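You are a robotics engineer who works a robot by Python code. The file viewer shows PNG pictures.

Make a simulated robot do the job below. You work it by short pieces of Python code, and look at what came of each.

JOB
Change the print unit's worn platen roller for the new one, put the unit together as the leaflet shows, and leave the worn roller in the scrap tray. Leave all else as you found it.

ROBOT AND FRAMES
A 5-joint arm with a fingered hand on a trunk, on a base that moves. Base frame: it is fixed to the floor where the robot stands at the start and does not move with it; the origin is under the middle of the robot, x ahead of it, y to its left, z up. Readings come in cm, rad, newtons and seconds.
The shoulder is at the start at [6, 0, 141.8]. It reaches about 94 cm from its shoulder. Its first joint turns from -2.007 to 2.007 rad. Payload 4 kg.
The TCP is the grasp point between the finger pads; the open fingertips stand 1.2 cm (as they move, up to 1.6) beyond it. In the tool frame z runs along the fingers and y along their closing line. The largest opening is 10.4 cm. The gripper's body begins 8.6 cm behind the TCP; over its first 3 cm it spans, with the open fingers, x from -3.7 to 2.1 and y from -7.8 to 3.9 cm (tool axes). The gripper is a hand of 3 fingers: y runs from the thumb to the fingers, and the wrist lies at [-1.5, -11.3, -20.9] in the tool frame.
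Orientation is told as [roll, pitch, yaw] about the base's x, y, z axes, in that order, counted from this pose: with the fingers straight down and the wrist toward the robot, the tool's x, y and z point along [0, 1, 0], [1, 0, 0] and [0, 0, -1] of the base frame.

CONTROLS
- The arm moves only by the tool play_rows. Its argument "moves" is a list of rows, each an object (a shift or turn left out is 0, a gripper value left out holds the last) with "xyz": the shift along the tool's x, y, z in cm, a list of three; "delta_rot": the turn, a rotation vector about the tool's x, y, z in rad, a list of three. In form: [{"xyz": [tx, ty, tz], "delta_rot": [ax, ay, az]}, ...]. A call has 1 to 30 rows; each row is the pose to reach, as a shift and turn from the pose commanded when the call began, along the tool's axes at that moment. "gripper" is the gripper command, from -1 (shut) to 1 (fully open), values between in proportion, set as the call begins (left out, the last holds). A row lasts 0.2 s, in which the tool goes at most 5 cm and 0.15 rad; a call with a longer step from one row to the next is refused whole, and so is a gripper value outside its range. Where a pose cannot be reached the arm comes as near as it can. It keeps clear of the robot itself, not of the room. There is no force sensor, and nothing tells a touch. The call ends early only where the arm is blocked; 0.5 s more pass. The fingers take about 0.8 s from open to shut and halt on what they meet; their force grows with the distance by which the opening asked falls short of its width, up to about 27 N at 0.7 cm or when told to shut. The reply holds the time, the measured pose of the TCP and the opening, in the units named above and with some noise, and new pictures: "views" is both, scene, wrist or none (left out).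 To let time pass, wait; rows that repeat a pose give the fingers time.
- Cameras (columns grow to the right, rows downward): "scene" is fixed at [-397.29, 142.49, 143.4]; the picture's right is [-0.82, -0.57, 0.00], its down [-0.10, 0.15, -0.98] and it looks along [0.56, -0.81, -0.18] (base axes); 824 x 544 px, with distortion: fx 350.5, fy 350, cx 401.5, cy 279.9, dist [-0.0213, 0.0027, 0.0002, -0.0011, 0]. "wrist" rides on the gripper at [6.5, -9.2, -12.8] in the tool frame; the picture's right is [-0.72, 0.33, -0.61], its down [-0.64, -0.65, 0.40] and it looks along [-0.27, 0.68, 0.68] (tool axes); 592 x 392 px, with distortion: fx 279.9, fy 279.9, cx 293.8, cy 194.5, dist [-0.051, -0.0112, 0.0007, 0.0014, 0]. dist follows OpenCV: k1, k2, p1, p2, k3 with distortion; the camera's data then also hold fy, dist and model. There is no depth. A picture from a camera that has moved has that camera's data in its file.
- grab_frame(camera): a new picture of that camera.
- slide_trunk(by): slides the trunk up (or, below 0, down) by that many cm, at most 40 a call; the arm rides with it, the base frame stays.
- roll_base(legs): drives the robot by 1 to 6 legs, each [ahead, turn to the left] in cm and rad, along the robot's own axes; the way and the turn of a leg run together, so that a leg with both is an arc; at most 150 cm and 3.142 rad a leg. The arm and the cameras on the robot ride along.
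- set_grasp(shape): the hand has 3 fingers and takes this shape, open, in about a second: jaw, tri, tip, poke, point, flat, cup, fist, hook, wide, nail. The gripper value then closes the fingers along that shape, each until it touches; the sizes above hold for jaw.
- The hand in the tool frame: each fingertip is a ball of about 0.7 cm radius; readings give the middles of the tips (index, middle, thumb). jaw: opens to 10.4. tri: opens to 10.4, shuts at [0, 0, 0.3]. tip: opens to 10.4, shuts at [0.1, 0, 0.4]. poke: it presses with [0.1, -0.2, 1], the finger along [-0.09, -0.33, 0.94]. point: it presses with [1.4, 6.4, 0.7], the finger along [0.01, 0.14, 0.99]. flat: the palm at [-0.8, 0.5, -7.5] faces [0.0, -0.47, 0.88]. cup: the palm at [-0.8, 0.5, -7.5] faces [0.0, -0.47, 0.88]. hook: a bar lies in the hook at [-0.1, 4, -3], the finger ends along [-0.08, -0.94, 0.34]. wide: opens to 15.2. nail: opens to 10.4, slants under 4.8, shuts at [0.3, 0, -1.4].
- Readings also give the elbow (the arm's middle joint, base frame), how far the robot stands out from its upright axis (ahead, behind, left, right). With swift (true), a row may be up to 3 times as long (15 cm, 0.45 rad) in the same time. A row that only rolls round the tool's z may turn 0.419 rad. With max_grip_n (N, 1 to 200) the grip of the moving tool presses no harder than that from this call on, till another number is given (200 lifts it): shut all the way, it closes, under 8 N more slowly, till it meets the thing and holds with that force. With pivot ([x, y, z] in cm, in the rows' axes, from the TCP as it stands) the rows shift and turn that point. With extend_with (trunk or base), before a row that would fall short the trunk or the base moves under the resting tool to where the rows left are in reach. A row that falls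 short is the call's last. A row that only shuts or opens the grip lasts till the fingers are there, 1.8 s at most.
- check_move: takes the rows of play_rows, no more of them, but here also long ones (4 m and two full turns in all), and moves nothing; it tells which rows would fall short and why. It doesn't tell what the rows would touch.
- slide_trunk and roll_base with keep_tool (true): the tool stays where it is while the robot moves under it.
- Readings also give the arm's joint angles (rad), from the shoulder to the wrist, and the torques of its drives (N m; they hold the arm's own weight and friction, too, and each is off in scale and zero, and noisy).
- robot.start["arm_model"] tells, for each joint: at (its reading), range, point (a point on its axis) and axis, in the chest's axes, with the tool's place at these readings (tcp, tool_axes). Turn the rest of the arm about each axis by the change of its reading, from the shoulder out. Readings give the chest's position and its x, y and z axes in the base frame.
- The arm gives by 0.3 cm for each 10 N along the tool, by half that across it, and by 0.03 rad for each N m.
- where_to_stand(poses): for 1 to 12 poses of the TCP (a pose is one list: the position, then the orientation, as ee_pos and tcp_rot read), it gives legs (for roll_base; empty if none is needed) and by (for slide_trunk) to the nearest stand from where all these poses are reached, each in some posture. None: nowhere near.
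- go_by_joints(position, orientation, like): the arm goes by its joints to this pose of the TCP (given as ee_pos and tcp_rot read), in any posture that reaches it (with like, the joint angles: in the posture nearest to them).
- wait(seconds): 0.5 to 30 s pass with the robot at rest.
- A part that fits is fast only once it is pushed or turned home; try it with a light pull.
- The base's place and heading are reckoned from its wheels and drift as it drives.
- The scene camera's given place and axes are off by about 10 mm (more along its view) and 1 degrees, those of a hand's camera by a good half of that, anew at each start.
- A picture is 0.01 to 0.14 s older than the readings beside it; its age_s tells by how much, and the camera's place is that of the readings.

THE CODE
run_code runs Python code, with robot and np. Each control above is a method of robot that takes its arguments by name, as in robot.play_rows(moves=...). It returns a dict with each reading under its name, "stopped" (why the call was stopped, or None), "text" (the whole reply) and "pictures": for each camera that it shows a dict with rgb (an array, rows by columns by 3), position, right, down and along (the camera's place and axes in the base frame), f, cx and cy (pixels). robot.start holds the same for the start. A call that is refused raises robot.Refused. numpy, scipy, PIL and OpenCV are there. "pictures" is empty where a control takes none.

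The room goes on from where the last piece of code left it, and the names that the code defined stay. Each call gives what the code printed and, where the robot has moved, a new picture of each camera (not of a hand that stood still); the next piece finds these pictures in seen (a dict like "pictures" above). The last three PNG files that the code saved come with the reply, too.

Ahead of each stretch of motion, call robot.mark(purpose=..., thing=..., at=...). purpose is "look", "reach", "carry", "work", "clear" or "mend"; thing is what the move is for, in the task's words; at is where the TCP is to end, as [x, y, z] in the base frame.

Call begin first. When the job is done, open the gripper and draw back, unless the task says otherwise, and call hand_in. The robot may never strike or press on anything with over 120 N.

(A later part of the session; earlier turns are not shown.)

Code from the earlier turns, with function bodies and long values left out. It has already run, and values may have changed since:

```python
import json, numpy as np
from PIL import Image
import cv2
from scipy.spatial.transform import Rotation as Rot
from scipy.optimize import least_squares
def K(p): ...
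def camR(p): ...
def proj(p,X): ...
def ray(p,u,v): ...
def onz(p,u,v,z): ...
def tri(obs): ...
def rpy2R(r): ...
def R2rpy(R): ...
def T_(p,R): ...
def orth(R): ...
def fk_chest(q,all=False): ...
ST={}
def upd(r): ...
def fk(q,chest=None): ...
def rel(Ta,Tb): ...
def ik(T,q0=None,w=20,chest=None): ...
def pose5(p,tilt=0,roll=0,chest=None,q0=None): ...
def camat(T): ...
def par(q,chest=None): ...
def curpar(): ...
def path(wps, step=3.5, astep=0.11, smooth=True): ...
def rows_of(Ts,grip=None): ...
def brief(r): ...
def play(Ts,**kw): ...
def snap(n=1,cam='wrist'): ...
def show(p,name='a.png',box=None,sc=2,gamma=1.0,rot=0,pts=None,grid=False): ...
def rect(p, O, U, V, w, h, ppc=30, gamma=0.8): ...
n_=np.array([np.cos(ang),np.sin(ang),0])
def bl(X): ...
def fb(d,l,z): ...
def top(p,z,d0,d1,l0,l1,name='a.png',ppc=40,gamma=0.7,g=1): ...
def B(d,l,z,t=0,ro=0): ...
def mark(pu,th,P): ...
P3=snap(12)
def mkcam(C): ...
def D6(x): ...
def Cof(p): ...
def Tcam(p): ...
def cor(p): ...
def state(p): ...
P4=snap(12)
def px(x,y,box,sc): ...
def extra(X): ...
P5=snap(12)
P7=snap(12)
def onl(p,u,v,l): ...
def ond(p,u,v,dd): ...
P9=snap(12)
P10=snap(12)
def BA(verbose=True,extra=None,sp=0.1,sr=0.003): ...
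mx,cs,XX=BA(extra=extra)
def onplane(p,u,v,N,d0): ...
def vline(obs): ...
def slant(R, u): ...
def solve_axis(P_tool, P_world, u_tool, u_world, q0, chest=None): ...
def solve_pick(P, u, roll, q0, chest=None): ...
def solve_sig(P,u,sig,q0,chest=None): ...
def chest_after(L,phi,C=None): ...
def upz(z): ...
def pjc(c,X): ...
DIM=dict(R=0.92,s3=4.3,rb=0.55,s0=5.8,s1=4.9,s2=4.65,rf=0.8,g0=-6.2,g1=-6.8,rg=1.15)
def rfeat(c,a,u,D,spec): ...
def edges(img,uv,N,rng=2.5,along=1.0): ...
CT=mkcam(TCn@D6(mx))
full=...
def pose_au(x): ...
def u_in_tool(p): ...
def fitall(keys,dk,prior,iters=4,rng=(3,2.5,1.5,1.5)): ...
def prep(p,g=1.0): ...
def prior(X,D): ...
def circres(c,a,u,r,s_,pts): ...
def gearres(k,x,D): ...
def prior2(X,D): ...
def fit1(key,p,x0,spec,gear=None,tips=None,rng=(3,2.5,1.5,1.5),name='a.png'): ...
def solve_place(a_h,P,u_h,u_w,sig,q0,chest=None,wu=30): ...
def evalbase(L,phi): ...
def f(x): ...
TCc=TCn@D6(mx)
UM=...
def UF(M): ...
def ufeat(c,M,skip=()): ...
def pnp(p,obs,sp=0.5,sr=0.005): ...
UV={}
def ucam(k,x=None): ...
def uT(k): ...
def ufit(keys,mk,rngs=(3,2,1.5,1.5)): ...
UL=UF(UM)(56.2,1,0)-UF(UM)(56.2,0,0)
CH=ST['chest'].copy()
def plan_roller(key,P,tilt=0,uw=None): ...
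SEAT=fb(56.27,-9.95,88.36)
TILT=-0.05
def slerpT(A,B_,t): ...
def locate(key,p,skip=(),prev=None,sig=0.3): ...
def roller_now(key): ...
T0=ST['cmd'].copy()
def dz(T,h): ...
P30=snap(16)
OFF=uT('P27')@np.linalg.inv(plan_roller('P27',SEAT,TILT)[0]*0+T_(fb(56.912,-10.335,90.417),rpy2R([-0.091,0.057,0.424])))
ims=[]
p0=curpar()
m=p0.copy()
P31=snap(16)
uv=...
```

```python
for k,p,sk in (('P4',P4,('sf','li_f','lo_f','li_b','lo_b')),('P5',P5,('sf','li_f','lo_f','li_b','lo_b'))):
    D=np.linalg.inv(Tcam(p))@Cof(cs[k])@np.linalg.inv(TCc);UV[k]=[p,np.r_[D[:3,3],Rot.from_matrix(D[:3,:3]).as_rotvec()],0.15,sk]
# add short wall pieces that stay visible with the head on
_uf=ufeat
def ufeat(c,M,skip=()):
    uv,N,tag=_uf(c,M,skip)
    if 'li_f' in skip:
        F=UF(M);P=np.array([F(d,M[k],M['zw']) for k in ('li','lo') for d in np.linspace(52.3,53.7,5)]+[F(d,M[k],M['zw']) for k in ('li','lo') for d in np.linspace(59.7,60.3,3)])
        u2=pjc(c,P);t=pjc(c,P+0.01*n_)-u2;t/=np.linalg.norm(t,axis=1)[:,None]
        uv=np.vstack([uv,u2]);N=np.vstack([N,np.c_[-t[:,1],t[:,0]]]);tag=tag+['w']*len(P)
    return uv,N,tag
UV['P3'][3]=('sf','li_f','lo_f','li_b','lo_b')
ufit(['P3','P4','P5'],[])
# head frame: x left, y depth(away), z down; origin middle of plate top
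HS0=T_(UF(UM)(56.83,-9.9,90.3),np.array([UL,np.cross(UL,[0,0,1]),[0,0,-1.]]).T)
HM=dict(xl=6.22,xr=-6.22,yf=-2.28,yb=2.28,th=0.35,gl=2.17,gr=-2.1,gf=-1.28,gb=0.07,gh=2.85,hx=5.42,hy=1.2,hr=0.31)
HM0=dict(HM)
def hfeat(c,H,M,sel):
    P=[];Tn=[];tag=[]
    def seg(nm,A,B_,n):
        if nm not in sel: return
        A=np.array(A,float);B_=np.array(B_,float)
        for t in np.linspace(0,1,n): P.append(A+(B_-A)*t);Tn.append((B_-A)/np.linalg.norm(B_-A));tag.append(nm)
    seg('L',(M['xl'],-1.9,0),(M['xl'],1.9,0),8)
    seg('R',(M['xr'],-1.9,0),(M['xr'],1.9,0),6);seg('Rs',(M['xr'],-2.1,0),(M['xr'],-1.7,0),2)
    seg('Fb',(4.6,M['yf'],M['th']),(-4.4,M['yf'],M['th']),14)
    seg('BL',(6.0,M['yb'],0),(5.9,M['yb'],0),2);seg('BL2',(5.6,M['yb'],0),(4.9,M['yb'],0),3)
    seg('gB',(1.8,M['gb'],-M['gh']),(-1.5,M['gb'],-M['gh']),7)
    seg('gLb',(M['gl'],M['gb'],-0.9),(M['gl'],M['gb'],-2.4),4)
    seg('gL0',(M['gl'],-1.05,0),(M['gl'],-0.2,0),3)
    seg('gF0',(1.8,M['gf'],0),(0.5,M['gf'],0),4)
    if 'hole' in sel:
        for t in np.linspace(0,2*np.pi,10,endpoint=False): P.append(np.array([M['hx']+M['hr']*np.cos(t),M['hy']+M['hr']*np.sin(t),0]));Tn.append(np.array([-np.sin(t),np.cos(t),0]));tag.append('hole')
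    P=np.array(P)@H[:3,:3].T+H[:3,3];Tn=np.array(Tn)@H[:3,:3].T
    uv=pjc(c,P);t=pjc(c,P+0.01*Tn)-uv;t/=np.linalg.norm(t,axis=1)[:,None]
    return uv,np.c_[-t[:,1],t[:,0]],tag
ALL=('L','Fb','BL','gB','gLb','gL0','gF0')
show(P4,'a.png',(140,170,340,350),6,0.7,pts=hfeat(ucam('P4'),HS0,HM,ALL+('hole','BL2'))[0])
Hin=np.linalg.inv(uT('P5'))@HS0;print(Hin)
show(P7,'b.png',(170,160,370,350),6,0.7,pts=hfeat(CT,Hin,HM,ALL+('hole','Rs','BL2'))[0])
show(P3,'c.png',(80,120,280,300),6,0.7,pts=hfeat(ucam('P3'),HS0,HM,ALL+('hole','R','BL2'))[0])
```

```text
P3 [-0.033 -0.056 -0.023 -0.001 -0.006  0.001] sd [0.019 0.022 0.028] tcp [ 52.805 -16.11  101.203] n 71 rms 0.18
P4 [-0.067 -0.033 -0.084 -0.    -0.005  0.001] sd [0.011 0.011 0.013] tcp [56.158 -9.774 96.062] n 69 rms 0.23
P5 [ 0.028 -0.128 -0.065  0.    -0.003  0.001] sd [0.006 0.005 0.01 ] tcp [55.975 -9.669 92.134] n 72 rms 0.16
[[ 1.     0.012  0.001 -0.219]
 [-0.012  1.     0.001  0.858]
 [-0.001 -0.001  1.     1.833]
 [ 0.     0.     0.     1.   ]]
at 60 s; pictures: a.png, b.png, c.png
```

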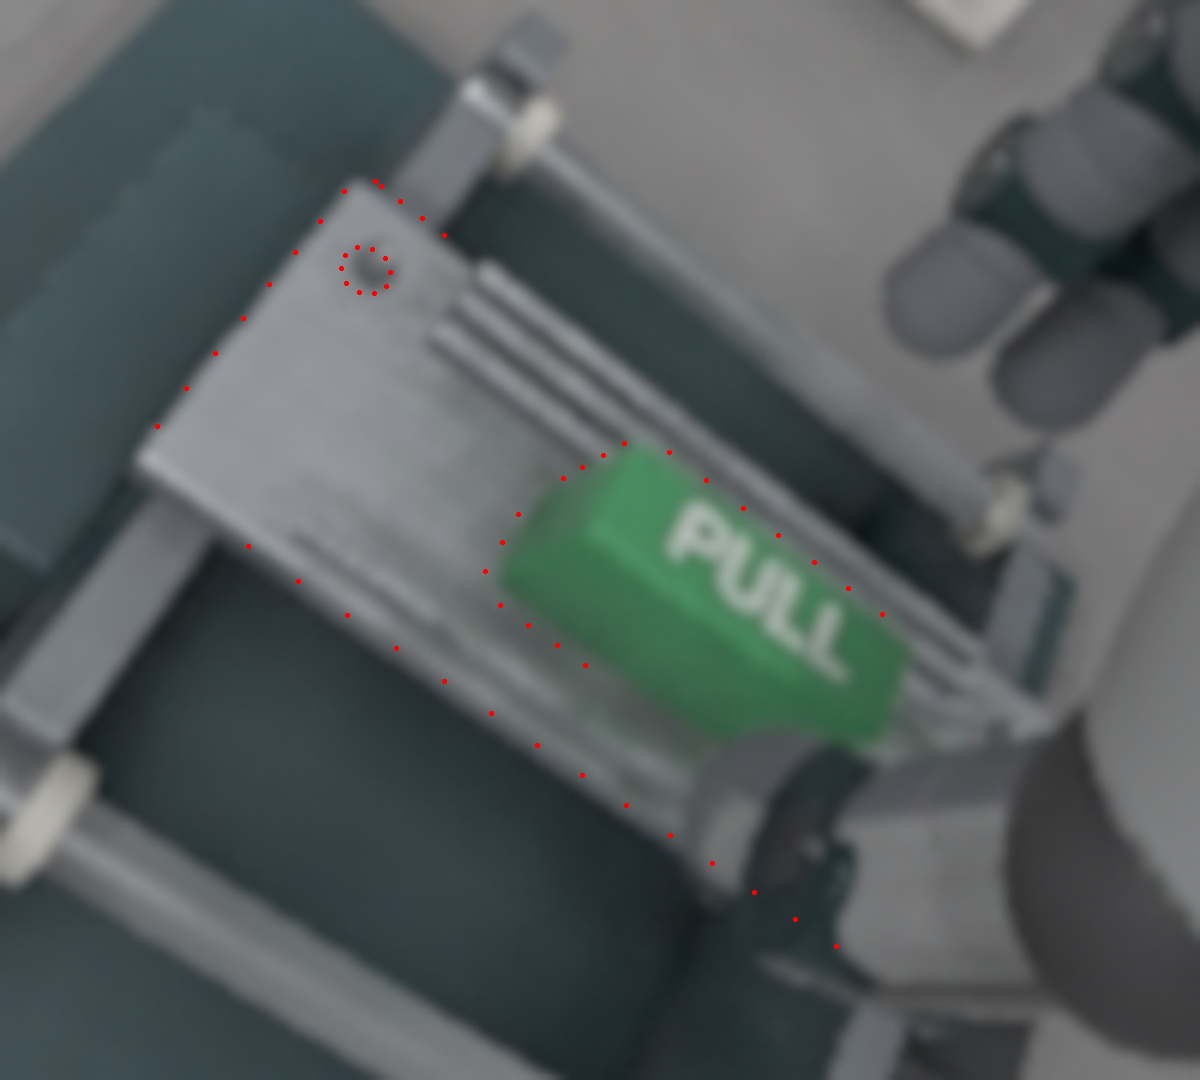

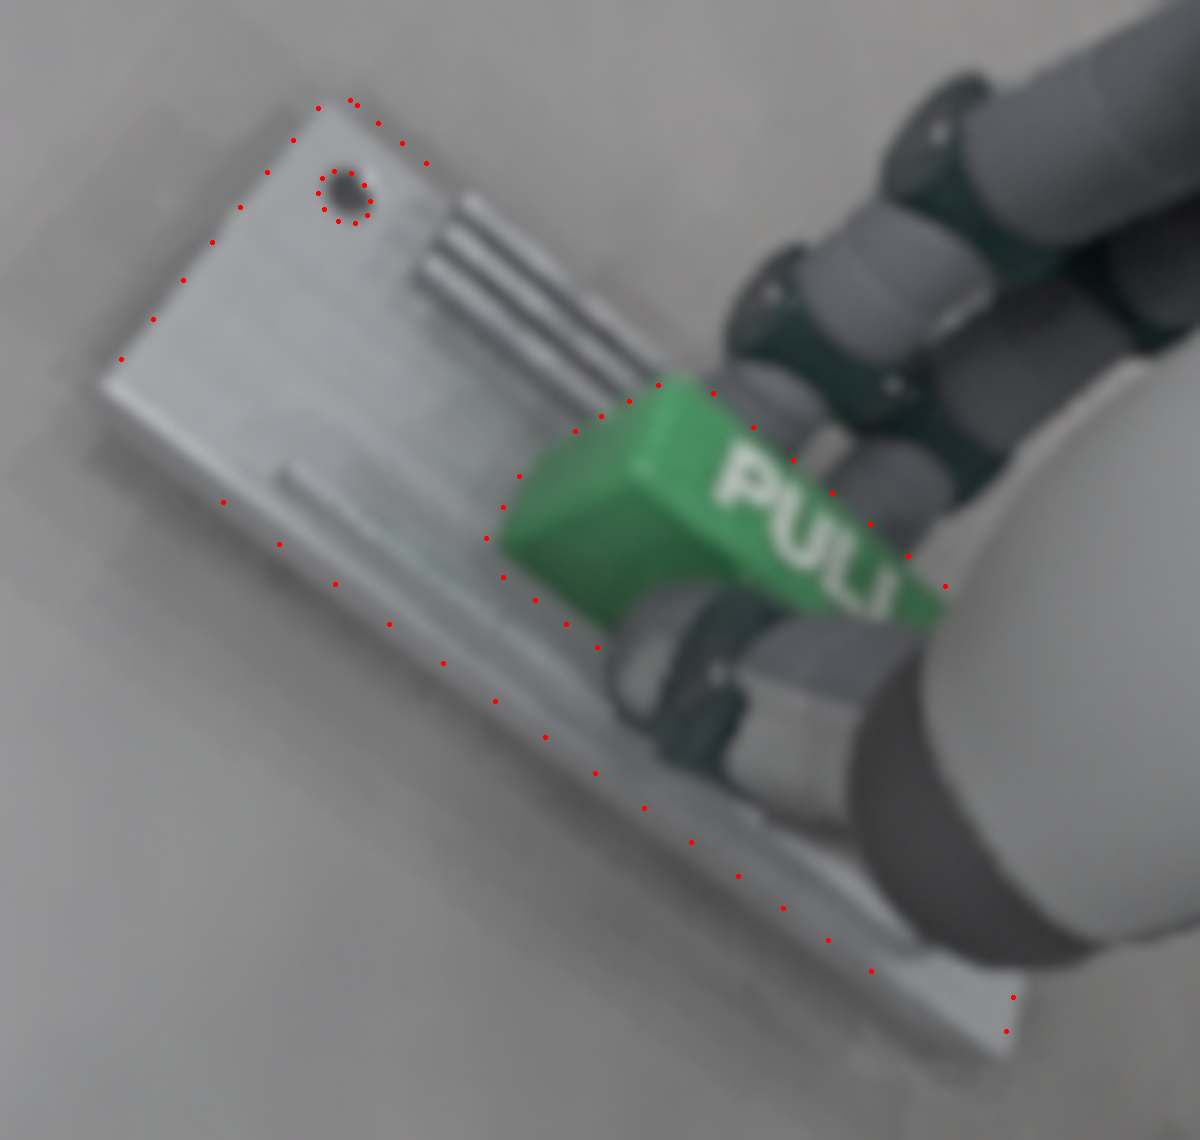

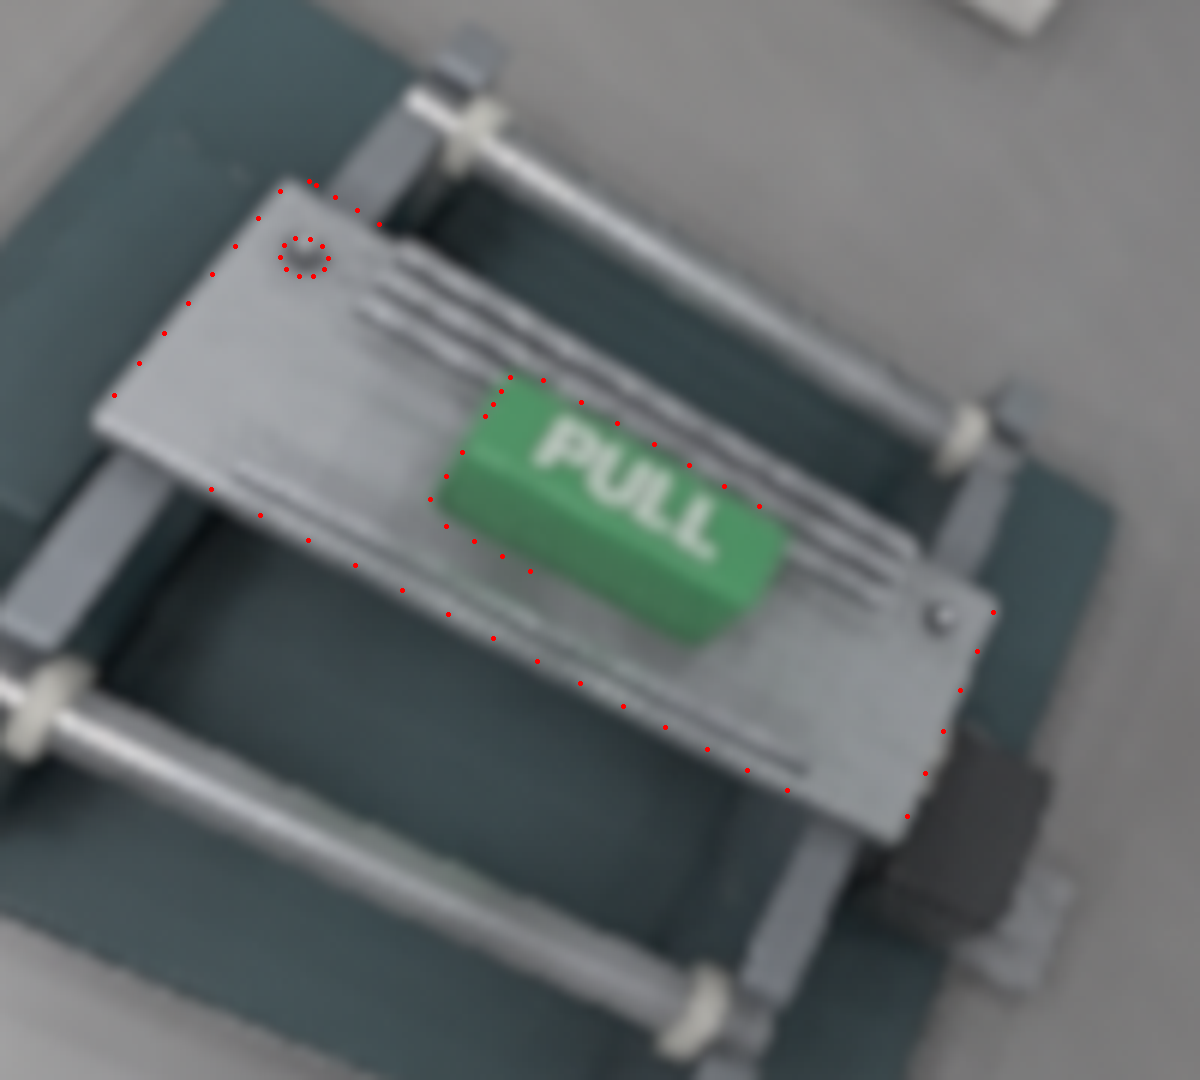

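```python
_hf=hfeat
def hfeat(c,H,M,sel):
    uv,N,tag=_hf(c,H,M,sel)
    if 'Fshort' in sel:
        keep=np.ones(len(tag),bool);idx=[i for i,t in enumerate(tag) if t=='Fb'];keep[idx[8:]]=False
        uv,N,tag=uv[keep],N[keep],[t for t,k in zip(tag,keep) if k]
    return uv,N,tag
HPRE={}
def hp(k,p):
    if k not in HPRE: HPRE[k]=prep(p,2.2)
    return HPRE[k]
HV={'P3':(P3,ALL+('R',)),'P4':(P4,ALL+('Fshort',)),'P5':(P5,ALL)}
mk=['xl','xr','yf','yb','gl','gf','gb','gh'];zz=0.0
for rng in (3.5,2.5,1.5,1.5):
    E={}
    for k,(p,sel) in HV.items():
        uv,N,_=hfeat(ucam(k),HS0@D6([0,0,zz,0,0,0]),HM,sel);e,st=edges(hp(k,p),uv,N,rng);E[k]=(e,st>3)
    def f(x):
        M=dict(HM,**dict(zip(mk,x[2:])));R=[]
        for k,(p,sel) in HV.items():
            uv,N,_=hfeat(ucam(k),HS0@D6([0,0,x[0],0,0,x[1]]),M,sel);R+=list(((uv-E[k][0])*N).sum(1)*E[k][1]/0.3)
        return np.r_[R,x[0]/0.15,x[1]/0.02,[(M[m]-HM0[m])/0.25 for m in mk]]
    rr=least_squares(f,np.r_[zz,0,[HM[m] for m in mk]],loss='soft_l1');zz=rr.x[0];HM.update(dict(zip(mk,rr.x[2:])))
HSEAT=HS0@D6([0,0,rr.x[0],0,0,rr.x[1]]);print(rr.x[:2],{k:round(float(v),3) for k,v in HM.items()},np.sqrt(np.mean(rr.fun**2))*0.3,bl(HSEAT[:3,3]))
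def hfit(k,p,c,H0,sel,sig=(0.5,0.5,0.5,0.1,0.1,0.1),rngs=(3.5,2.5,1.5,1.5),name=None):
    x=np.zeros(6)
    for rng in rngs:
        uv,N,_=hfeat(c,H0@D6(x),HM,sel);e,st=edges(hp(k,p),uv,N,rng);w=st>3
        def f(x):
            uv,N,_=hfeat(c,H0@D6(x),HM,sel);return np.r_[((uv-e)*N).sum(1)*w/0.3,x/np.array(sig)]
        r=least_squares(f,x,loss='soft_l1');x=r.x
    H=H0@D6(x);sd=np.sqrt(np.diag(np.linalg.inv(r.jac.T@r.jac)))
    print(k,'dx',x,'sd',sd,'rms',(np.sqrt(np.mean(r.fun**2))*0.3).round(2),'n',w.sum())
    if name:
        uv=hfeat(c,H,HM,tuple(sel)+('hole',))[0];c0=uv.min(0)-20;c1=uv.max(0)+30
        show(p,name,(int(max(c0[0],0)),int(max(c0[1],0)),int(min(c1[0],592)),int(min(c1[1],392))),6,0.7,pts=uv)
    return H
Hin=np.linalg.inv(uT('P5'))@HSEAT
H7=hfit('P7',P7,CT,Hin,ALL+('Rs',),name='a.png')
H9=hfit('P9',P9,CT,Hin,ALL+('Fshort',),sig=(0.5,0.5,0.5,0.01,0.01,0.1),name='b.png')
HREST=Tcam(P9)@H9;print(bl(HREST[:3,3]),R2rpy(HREST[:3,:3]))
H31=hfit('P31',P31,ucam('P31'),HREST,('R',),sig=(0.3,0.3,0.05,0.005,0.005,0.01),name='c.png');print(bl(H31[:3,3]))
```

```text
[-0.478 -0.002] {'xl': 6.181, 'xr': -6.056, 'yf': -2.388, 'yb': 1.833, 'th': 0.35, 'gl': 2.221, 'gr': -2.1, 'gf': -1.346, 'gb': -0.146, 'gh': 2.808, 'hx': 5.42, 'hy': 1.2, 'hr': 0.31} 0.4099485641739694 [56.83  -9.897 90.778]
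P7 dx [ 0.039  0.059  0.071 -0.079 -0.018  0.024] sd [0.013 0.019 0.043 0.008 0.005 0.003] rms 0.35 n 38
P9 dx [-0.007  0.362  0.401 -0.028  0.021  0.007] sd [0.01  0.042 0.087 0.012 0.01  0.005] rms 0.43 n 27
[53.886 12.604 84.3  ] [ 0.024 -0.033  0.914]
P31 dx [-0.17  -0.001  0.     0.     0.     0.007] sd [0.009 0.3   0.05  0.005 0.005 0.006] rms 0.1 n 6
[53.964 12.453 84.296]
at 60 s; pictures: a.png, b.png, c.png
```

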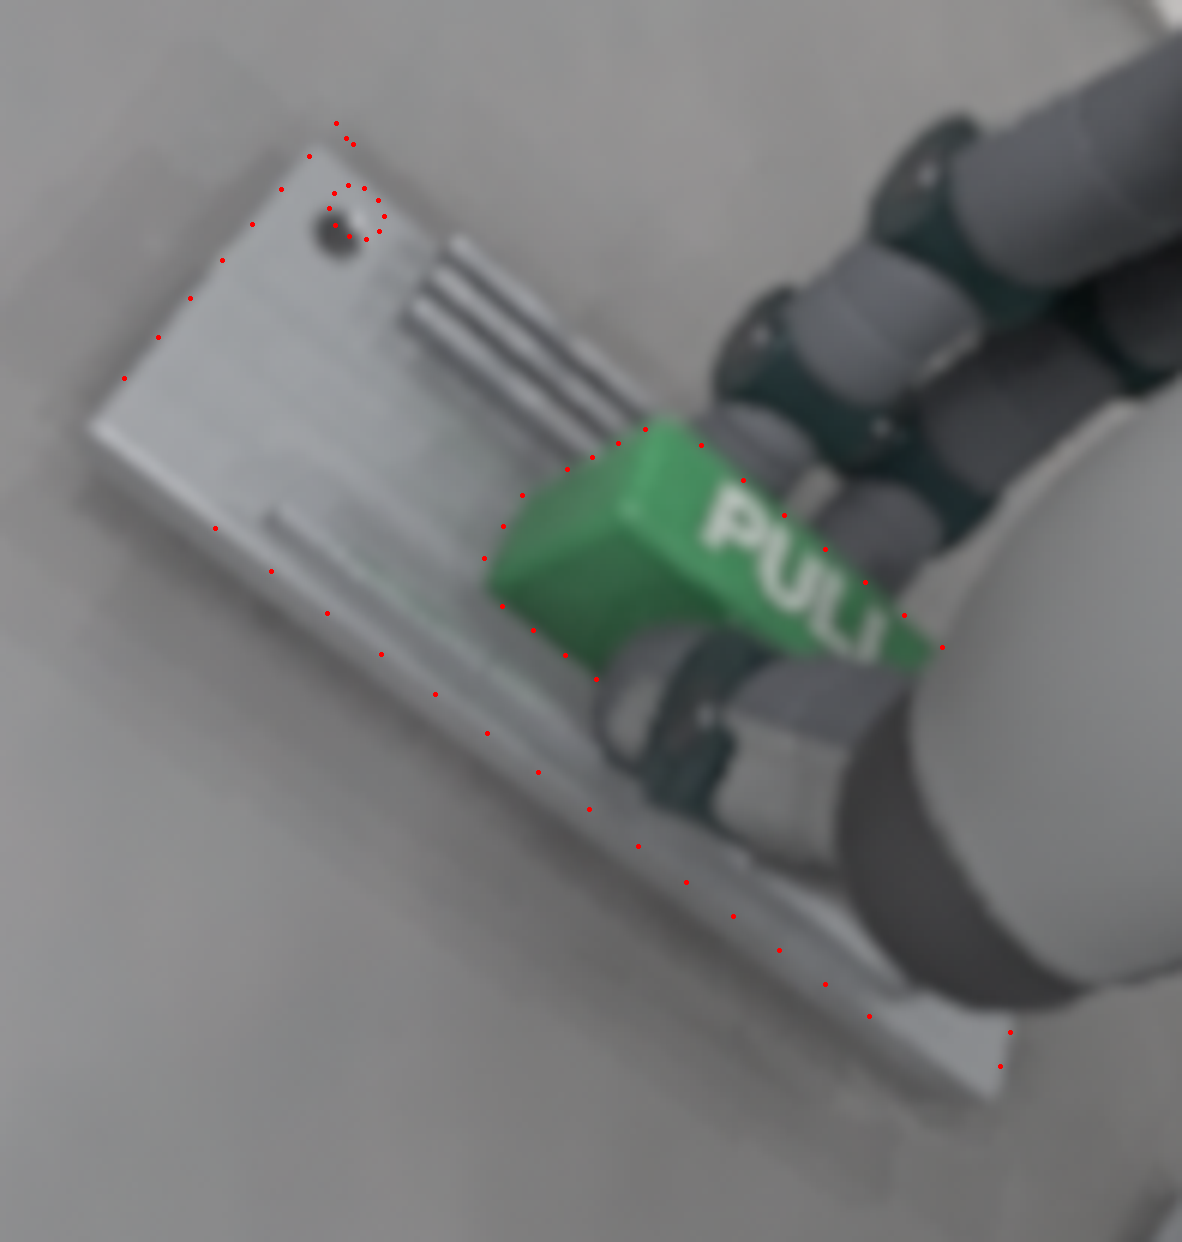

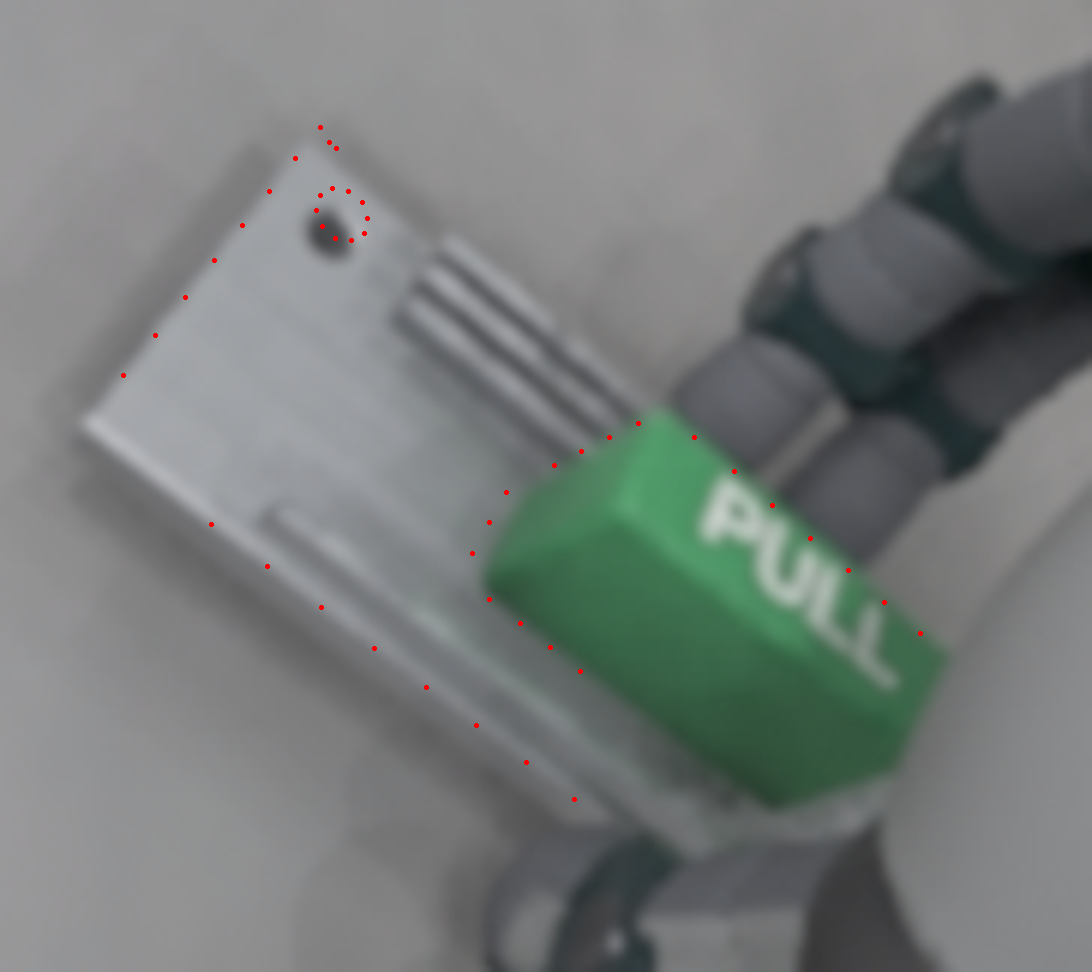

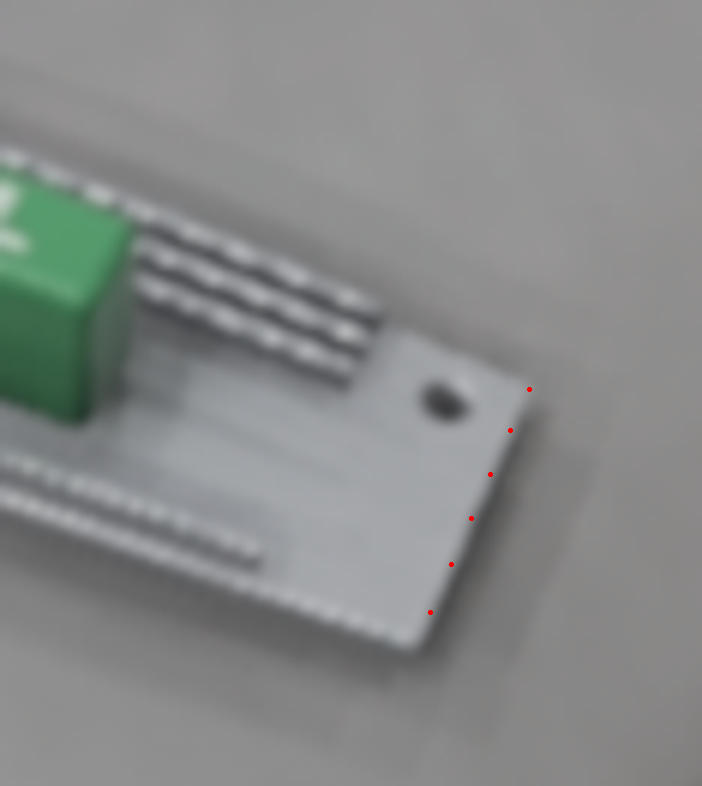

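```python
OFF=uT('P31')@np.linalg.inv(ST['cmd']);print(OFF)
Tg=np.linalg.inv(OFF)@Tcam(P9)@D6([-0.05,0.0,0,0,0,0])
q00=ST['q']+[-0.5,0,0,0,0]
qg=solve_sig(Tg[:3,3]+[0,0,4.2],Tg[:3,0],0,q00,CH);pg=par(qg,CH);print(qg,bl(pg[:3]),pg[3:])
mark('reach','print head (green grip)',Tg[:3,3])
m=pg.copy();m[:3]=fb(53,7,94.5)
r=play(path([m,pg],step=3.2))
P32=snap(16);state(P32)
show(P32,'a.png',(140,170,360,370),6,0.7,grid=10)
show(P5,'b.png',(170,160,360,350),7,0.7,grid=10)
show(P7,'c.png',(170,160,360,350),7,0.7,grid=10)
```

```text
[[ 1.    -0.001 -0.002 -0.315]
 [ 0.001  1.    -0.006  0.771]
 [ 0.002  0.006  1.    -0.231]
 [ 0.     0.     0.     1.   ]]
[-1.401  1.315  1.903 -0.728 -0.161] [53.061 11.713 90.202] [ 0.006 -0.161]
t 61.8 pos [43.01, 32.69, 90.09] rot [-0.093, 0.005, 0.908] w 4.16 q [-1.407, 1.316, 0.0, 1.899, 0.0, -0.721, -0.157] tau [0.1, -16.2, -1.4, -0.52, -0.16, -0.72, 0.11] stopped None
err base [-0.416  0.028 -0.112] rot [ 0.005  0.005 -0.003]
pic 32 [ 31.38  30.24 102.36]
cmd [53.061 11.713 90.202] [-0.098 -0.     0.906] 
ee  [52.694 11.911 90.09 ] [-0.093  0.005  0.908] 
cam [52.783 11.932 90.215] [-0.094  0.001  0.907] 
fk  [52.811 11.931 90.079] chest [6.19, 3.04, 141.79] tips [[0.62, 2.75, 0.4], [-1.13, 2.65, 0.39], [-0.07, -2.94, 0.27]]
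at 62 s; pictures: scene, wrist, a.png, b.png, c.png
```

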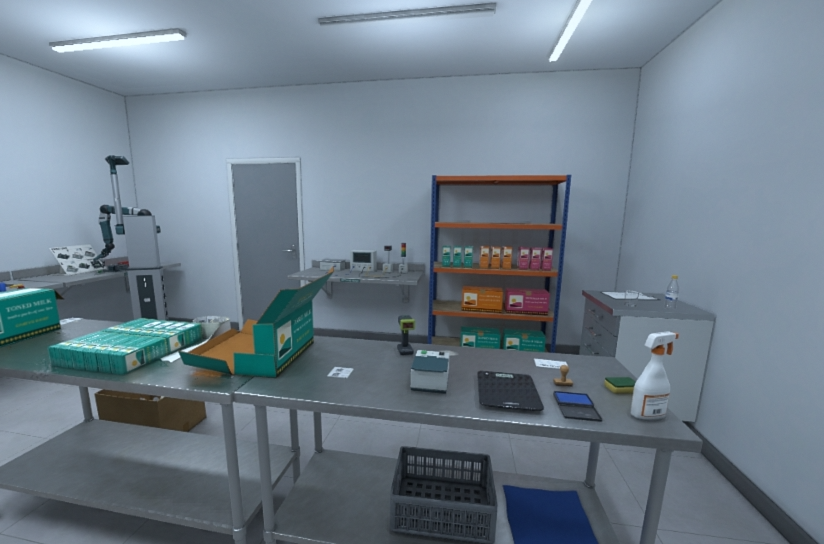

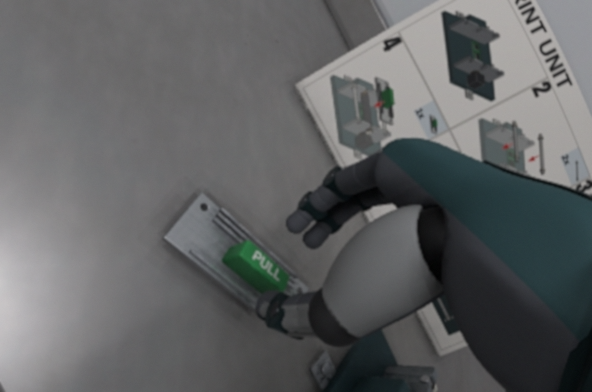

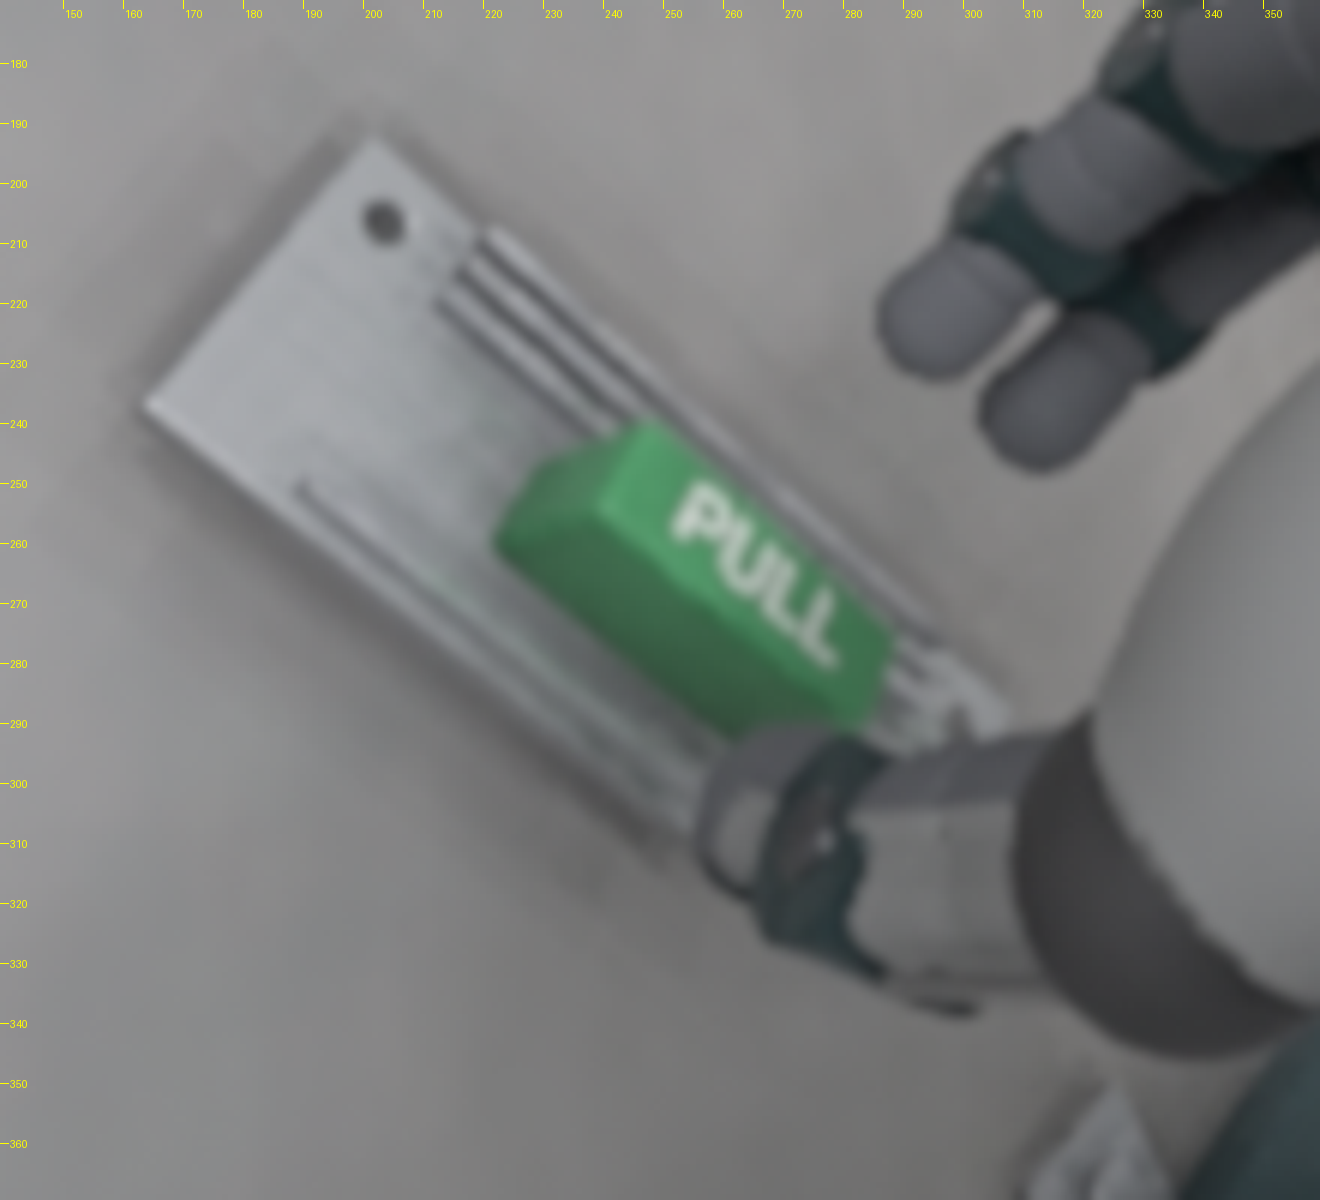

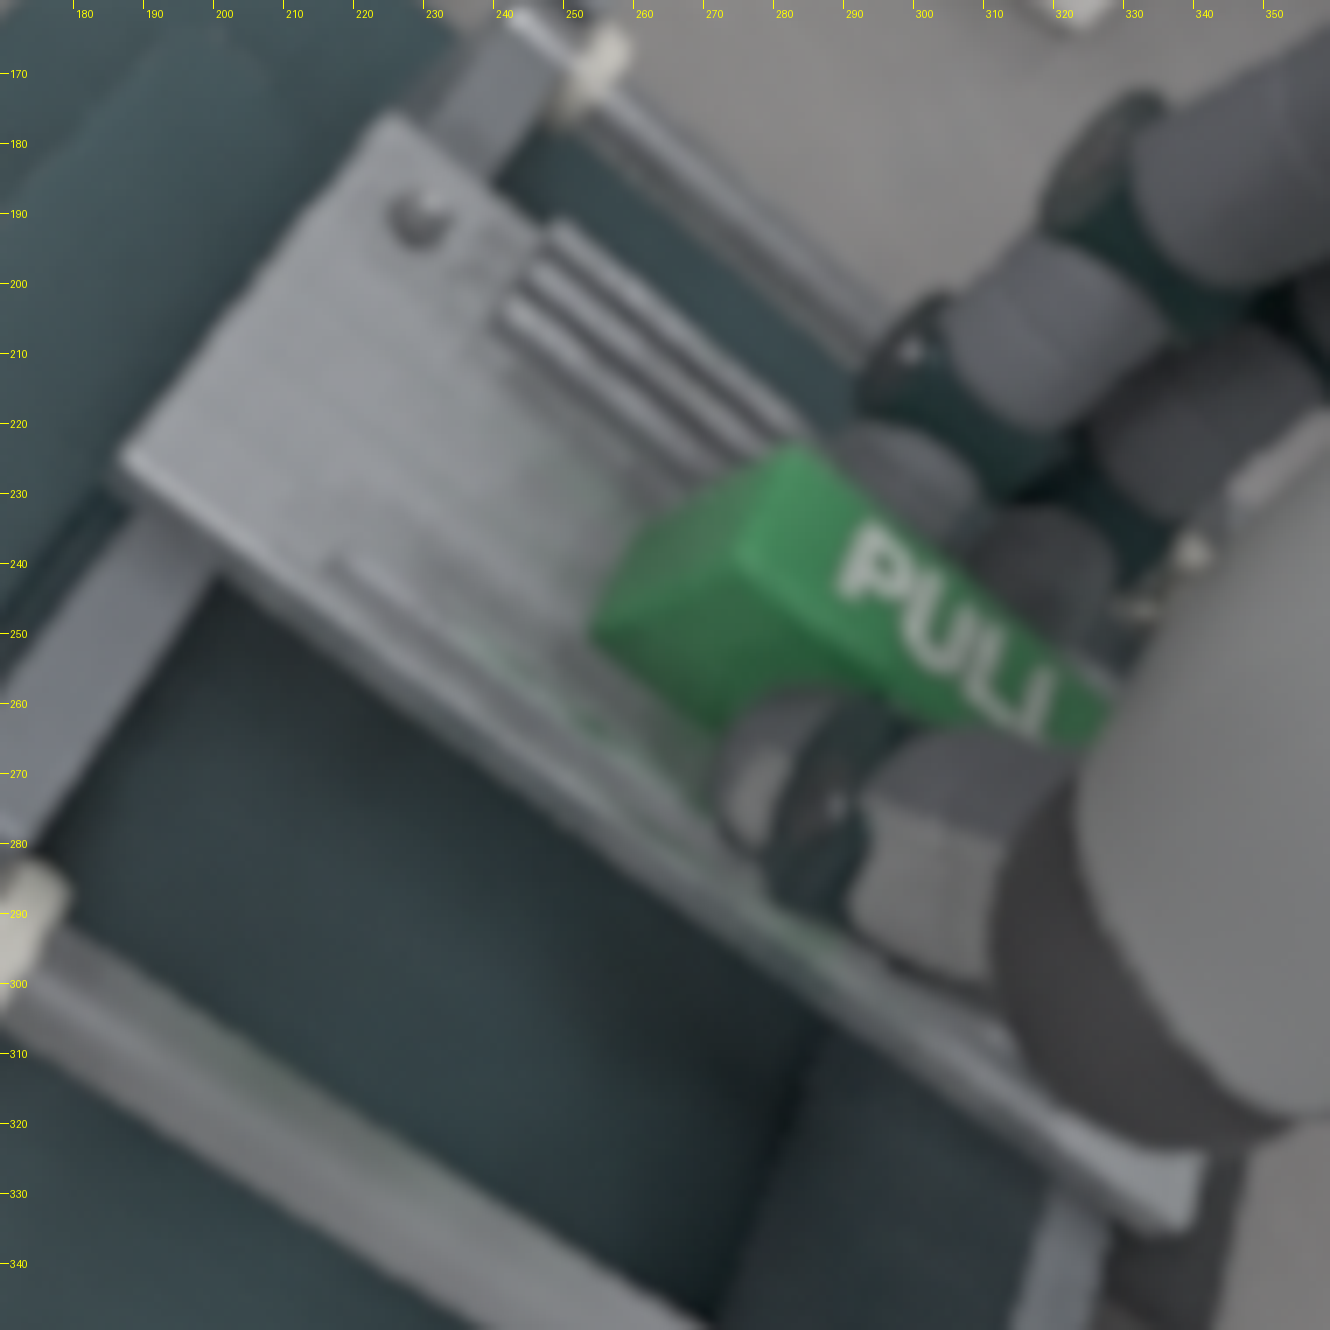

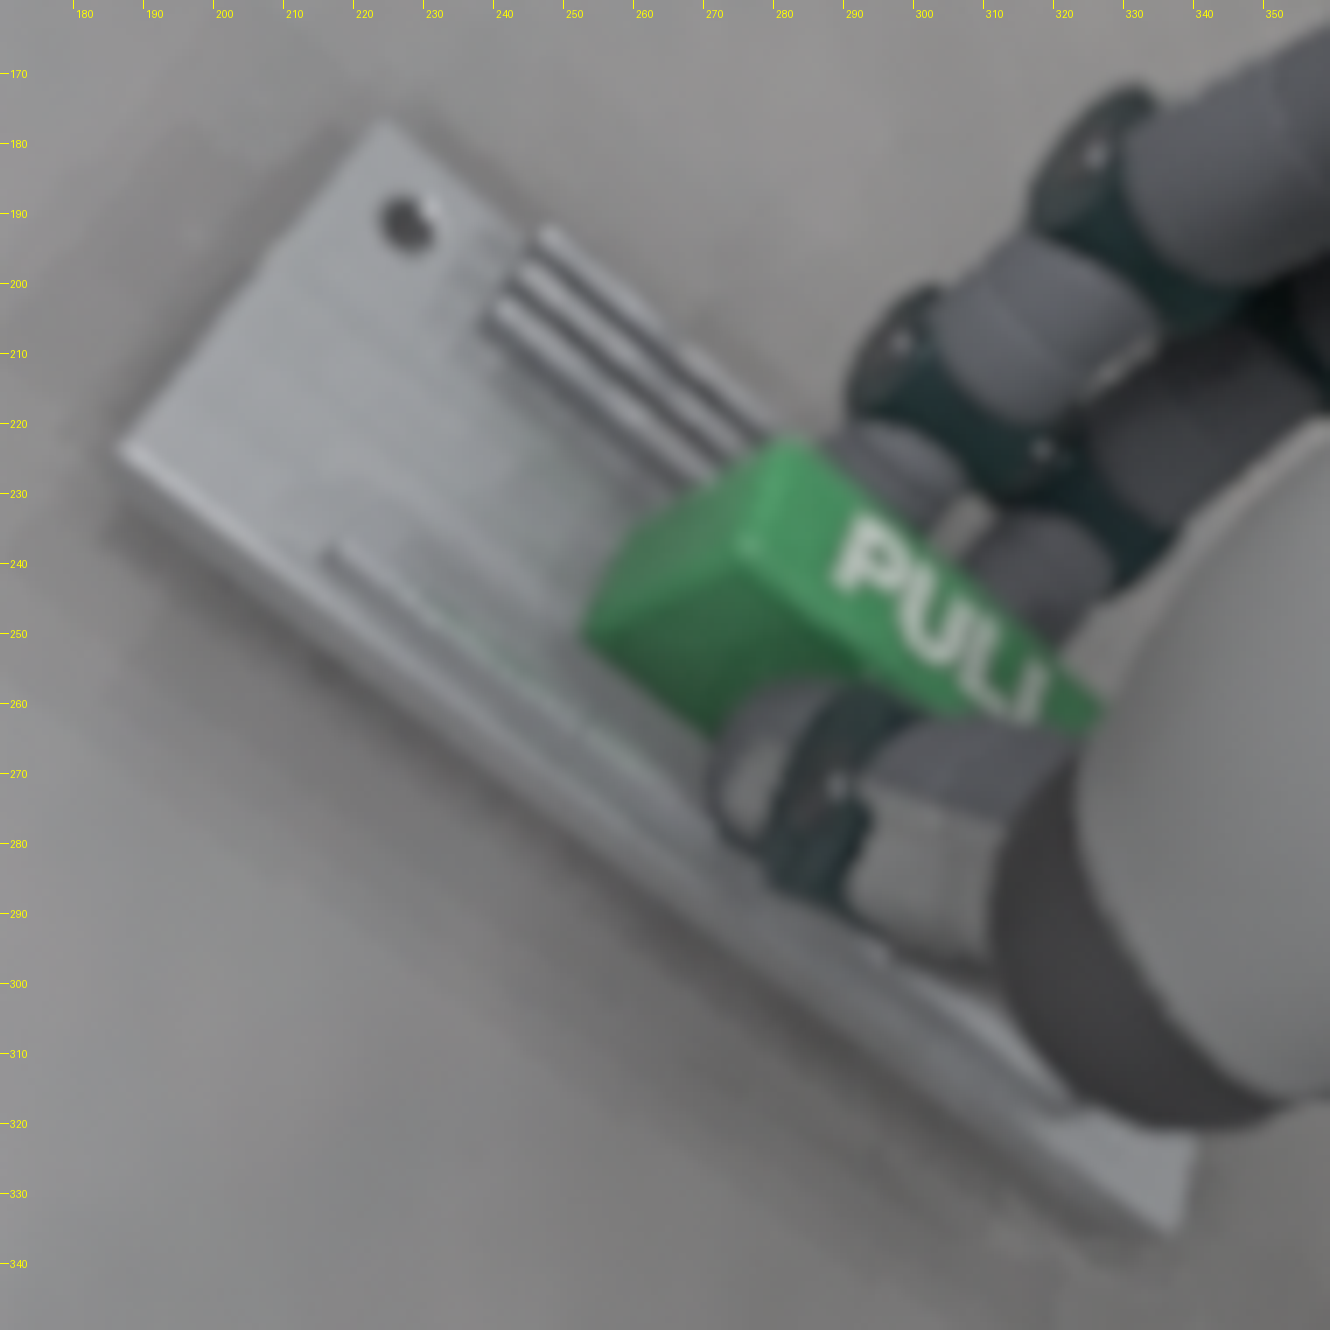

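```python
HSEAT=HS0.copy();HSEAT[2,3]=90.28
c5=ucam('P5');b=(170,160)
pk5={'FL':(122,458,90.28),'BL':(392,112,90.28),'hole':(418,218,90.28),'fin3':(560,228,90.9),'fin1':(510,312,90.9),'rib':(333,572,90.35),'FR':(1183,1228,90.28),'gBL':(797,440,93.1),'gFL':(748,548,93.1),'g0':(590,632,90.28),'Pb':(843,592,93.12),'Pt':(870,528,93.12)}
HP={k:(np.linalg.inv(HSEAT)@np.r_[onz(c5,*px(x,y,b,7),z),1])[:3] for k,(x,y,z) in pk5.items()}
for k,v in HP.items(): print(k,v)
def hpnp(c,H0,obs,sig):
    X=np.array([HP[k] for k in obs]);uv=np.array(list(obs.values()))
    def f(x):
        H=H0@D6(x);return np.r_[((pjc(c,X@H[:3,:3].T+H[:3,3])-uv)/0.45).ravel(),x/np.array(sig)]
    r=least_squares(f,np.zeros(6),loss='soft_l1');sd=np.sqrt(np.diag(np.linalg.inv(r.jac.T@r.jac)))
    print('dx',r.x,'sd',sd,'res',dict(zip(obs,(np.linalg.norm(r.fun[:-6].reshape(-1,2),axis=1)*0.45).round(1).tolist())));return H0@D6(r.x)
H5=np.linalg.inv(uT('P5'))@HSEAT
o7={k:px(x,y,b,7) for k,(x,y) in {'FL':(118,450),'BL':(384,117),'hole':(410,222),'fin3':(549,233),'fin1':(500,312),'rib':(328,562),'FR':(1176,1231),'gBL':(790,434),'gFL':(746,542),'g0':(580,632),'Pb':(838,585),'Pt':(865,520)}.items()}
H7=hpnp(CT,H5,o7,(0.5,0.5,0.5,0.1,0.1,0.1))
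o32={k:px(x,y,(140,170),6) for k,(x,y) in {'FL':(142,405),'BL':(373,133),'hole':(383,222),'fin3':(493,232),'fin1':(447,297),'rib':(299,487),'gBL':(648,418),'gFL':(603,505),'g0':(493,542),'Pb':(680,533),'Pt':(697,487)}.items()}
H0=Tcam(P9)@H5;H0[:3,:3]=rpy2R([0,0,R2rpy(H0[:3,:3])[2]])
HR=hpnp(cor(P32),H0,o32,(0.5,0.5,0.2,0.005,0.005,0.05));print(bl(HR[:3,3]),R2rpy(HR[:3,:3]))
gc=np.array([0.03,-0.6,-1.85,1]);print('grip centre in tool then',H5@gc,H7@gc,'now',np.linalg.inv(Tcam(P32))@HR@gc, 'x axis in tool',(np.linalg.inv(Tcam(P32))@HR)[:3,0])
```

```text
FL [ 6.159 -2.261  0.   ]
BL [6.154 2.205 0.   ]
hole [5.368 1.436 0.   ]
fin3 [ 4.319  1.933 -0.62 ]
fin1 [ 4.284  0.812 -0.62 ]
rib [ 4.236 -1.99  -0.07 ]
FR [-6.425 -2.251  0.   ]
gBL [ 2.139  0.029 -2.82 ]
gFL [ 2.123 -1.127 -2.82 ]
g0 [ 1.957 -0.924  0.   ]
Pb [ 1.207 -0.894 -2.84 ]
Pt [ 1.207 -0.211 -2.84 ]
dx [ 0.039 -0.021  0.109  0.036  0.004  0.007] sd [0.016 0.027 0.041 0.007 0.005 0.004] res {'FL': 0.3, 'BL': 0.1, 'hole': 0.1, 'fin3': 0.3, 'fin1': 0.3, 'rib': 0.8, 'FR': 0.3, 'gBL': 0.2, 'gFL': 0.6, 'g0': 0.3, 'Pb': 0.2, 'Pt': 0.3}
dx [-0.412 -0.082 -0.107 -0.001  0.001  0.015] sd [0.025 0.053 0.085 0.005 0.005 0.006] res {'FL': 0.2, 'BL': 0.5, 'hole': 0.6, 'fin3': 0.1, 'fin1': 0.3, 'rib': 1.1, 'gBL': 0.2, 'gFL': 0.7, 'g0': 0.2, 'Pb': 1.1, 'Pt': 0.4}
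[53.686 12.036 84.307] [ 0.001 -0.001  0.904]
grip centre in tool then [-0.199  0.256  0.004  1.   ] [-0.162  0.303  0.092  1.   ] now [0.089 0.251 4.068 1.   ] x axis in tool [ 0.996  0.003 -0.094]
at 62 s; pictures: none, as the robot has not moved
```

```python
Tc=Tcam(P32);tgt=(HR@gc)[:3]-Tc[:3,:3]@np.array([-0.2,0.25,0.03]);d=tgt-Tc[:3,3];print(d)
pg=curpar();pg[:3]+=d
mark('reach','print head (green grip)',pg)
r=play(path([pg],step=1.5))
P33=snap(8);state(P33)
r=play([ST['cmd']],gripper=-1)
P34=snap(16);state(P34)
Hp=np.linalg.inv(Tcam(P34))@HR
show(P34,'a.png',(170,160,360,350),7,0.7,grid=10,pts=pjc(CT,[(Hp@np.r_[v,1])[:3] for v in HP.values()]))
```

```text
[ 0.07  -0.059 -4.047]
t 62.7 pos [43.34, 32.69, 85.92] rot [-0.095, 0.004, 0.907] w 4.17 q [-1.405, 1.436, 0.0, 1.785, 0.0, -0.728, -0.159] tau [1.02, -14.99, -0.92, -0.4, -0.12, -0.64, 0.03] stopped None
err base [-0.156  0.086 -0.235] rot [ 0.004  0.003 -0.004]
pic 33 [31.45 30.33 98.1 ]
cmd [53.1   11.631 86.155] [-0.098  0.     0.904] 
ee  [52.994 11.774 85.92 ] [-0.095  0.004  0.907] 
cam [52.907 11.976 85.979] [-0.095 -0.001  0.906] 
fk  [53.009 11.905 86.003] chest [6.2, 3.06, 141.79] tips [[0.64, 2.82, 0.45], [-1.13, 2.65, 0.39], [-0.07, -2.94, 0.27]]
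t 64.2 pos [43.28, 32.64, 86.07] rot [-0.095, 0.006, 0.907] w 2.68 q [-1.403, 1.436, 0.0, 1.787, 0.0, -0.728, -0.159] tau [0.4, -15.89, -1.06, -0.78, -0.08, -0.68, 0.12] stopped None
err base [-0.216  0.036 -0.085] rot [ 0.006  0.003 -0.004]
pic 34 [31.51 30.18 98.31]
cmd [53.1   11.631 86.155] [-0.098  0.     0.904] 
ee  [52.919 11.753 86.07 ] [-0.095  0.006  0.907] 
cam [52.903 11.814 86.192] [-0.095 -0.001  0.905] 
fk  [52.883 11.76  85.979] chest [6.16, 3.02, 141.79] tips [[0.64, 2.82, 0.45], [-1.13, 2.21, 0.41], [-0.06, -1.57, 0.34]]
at 64 s; pictures: scene, wrist, a.png
```

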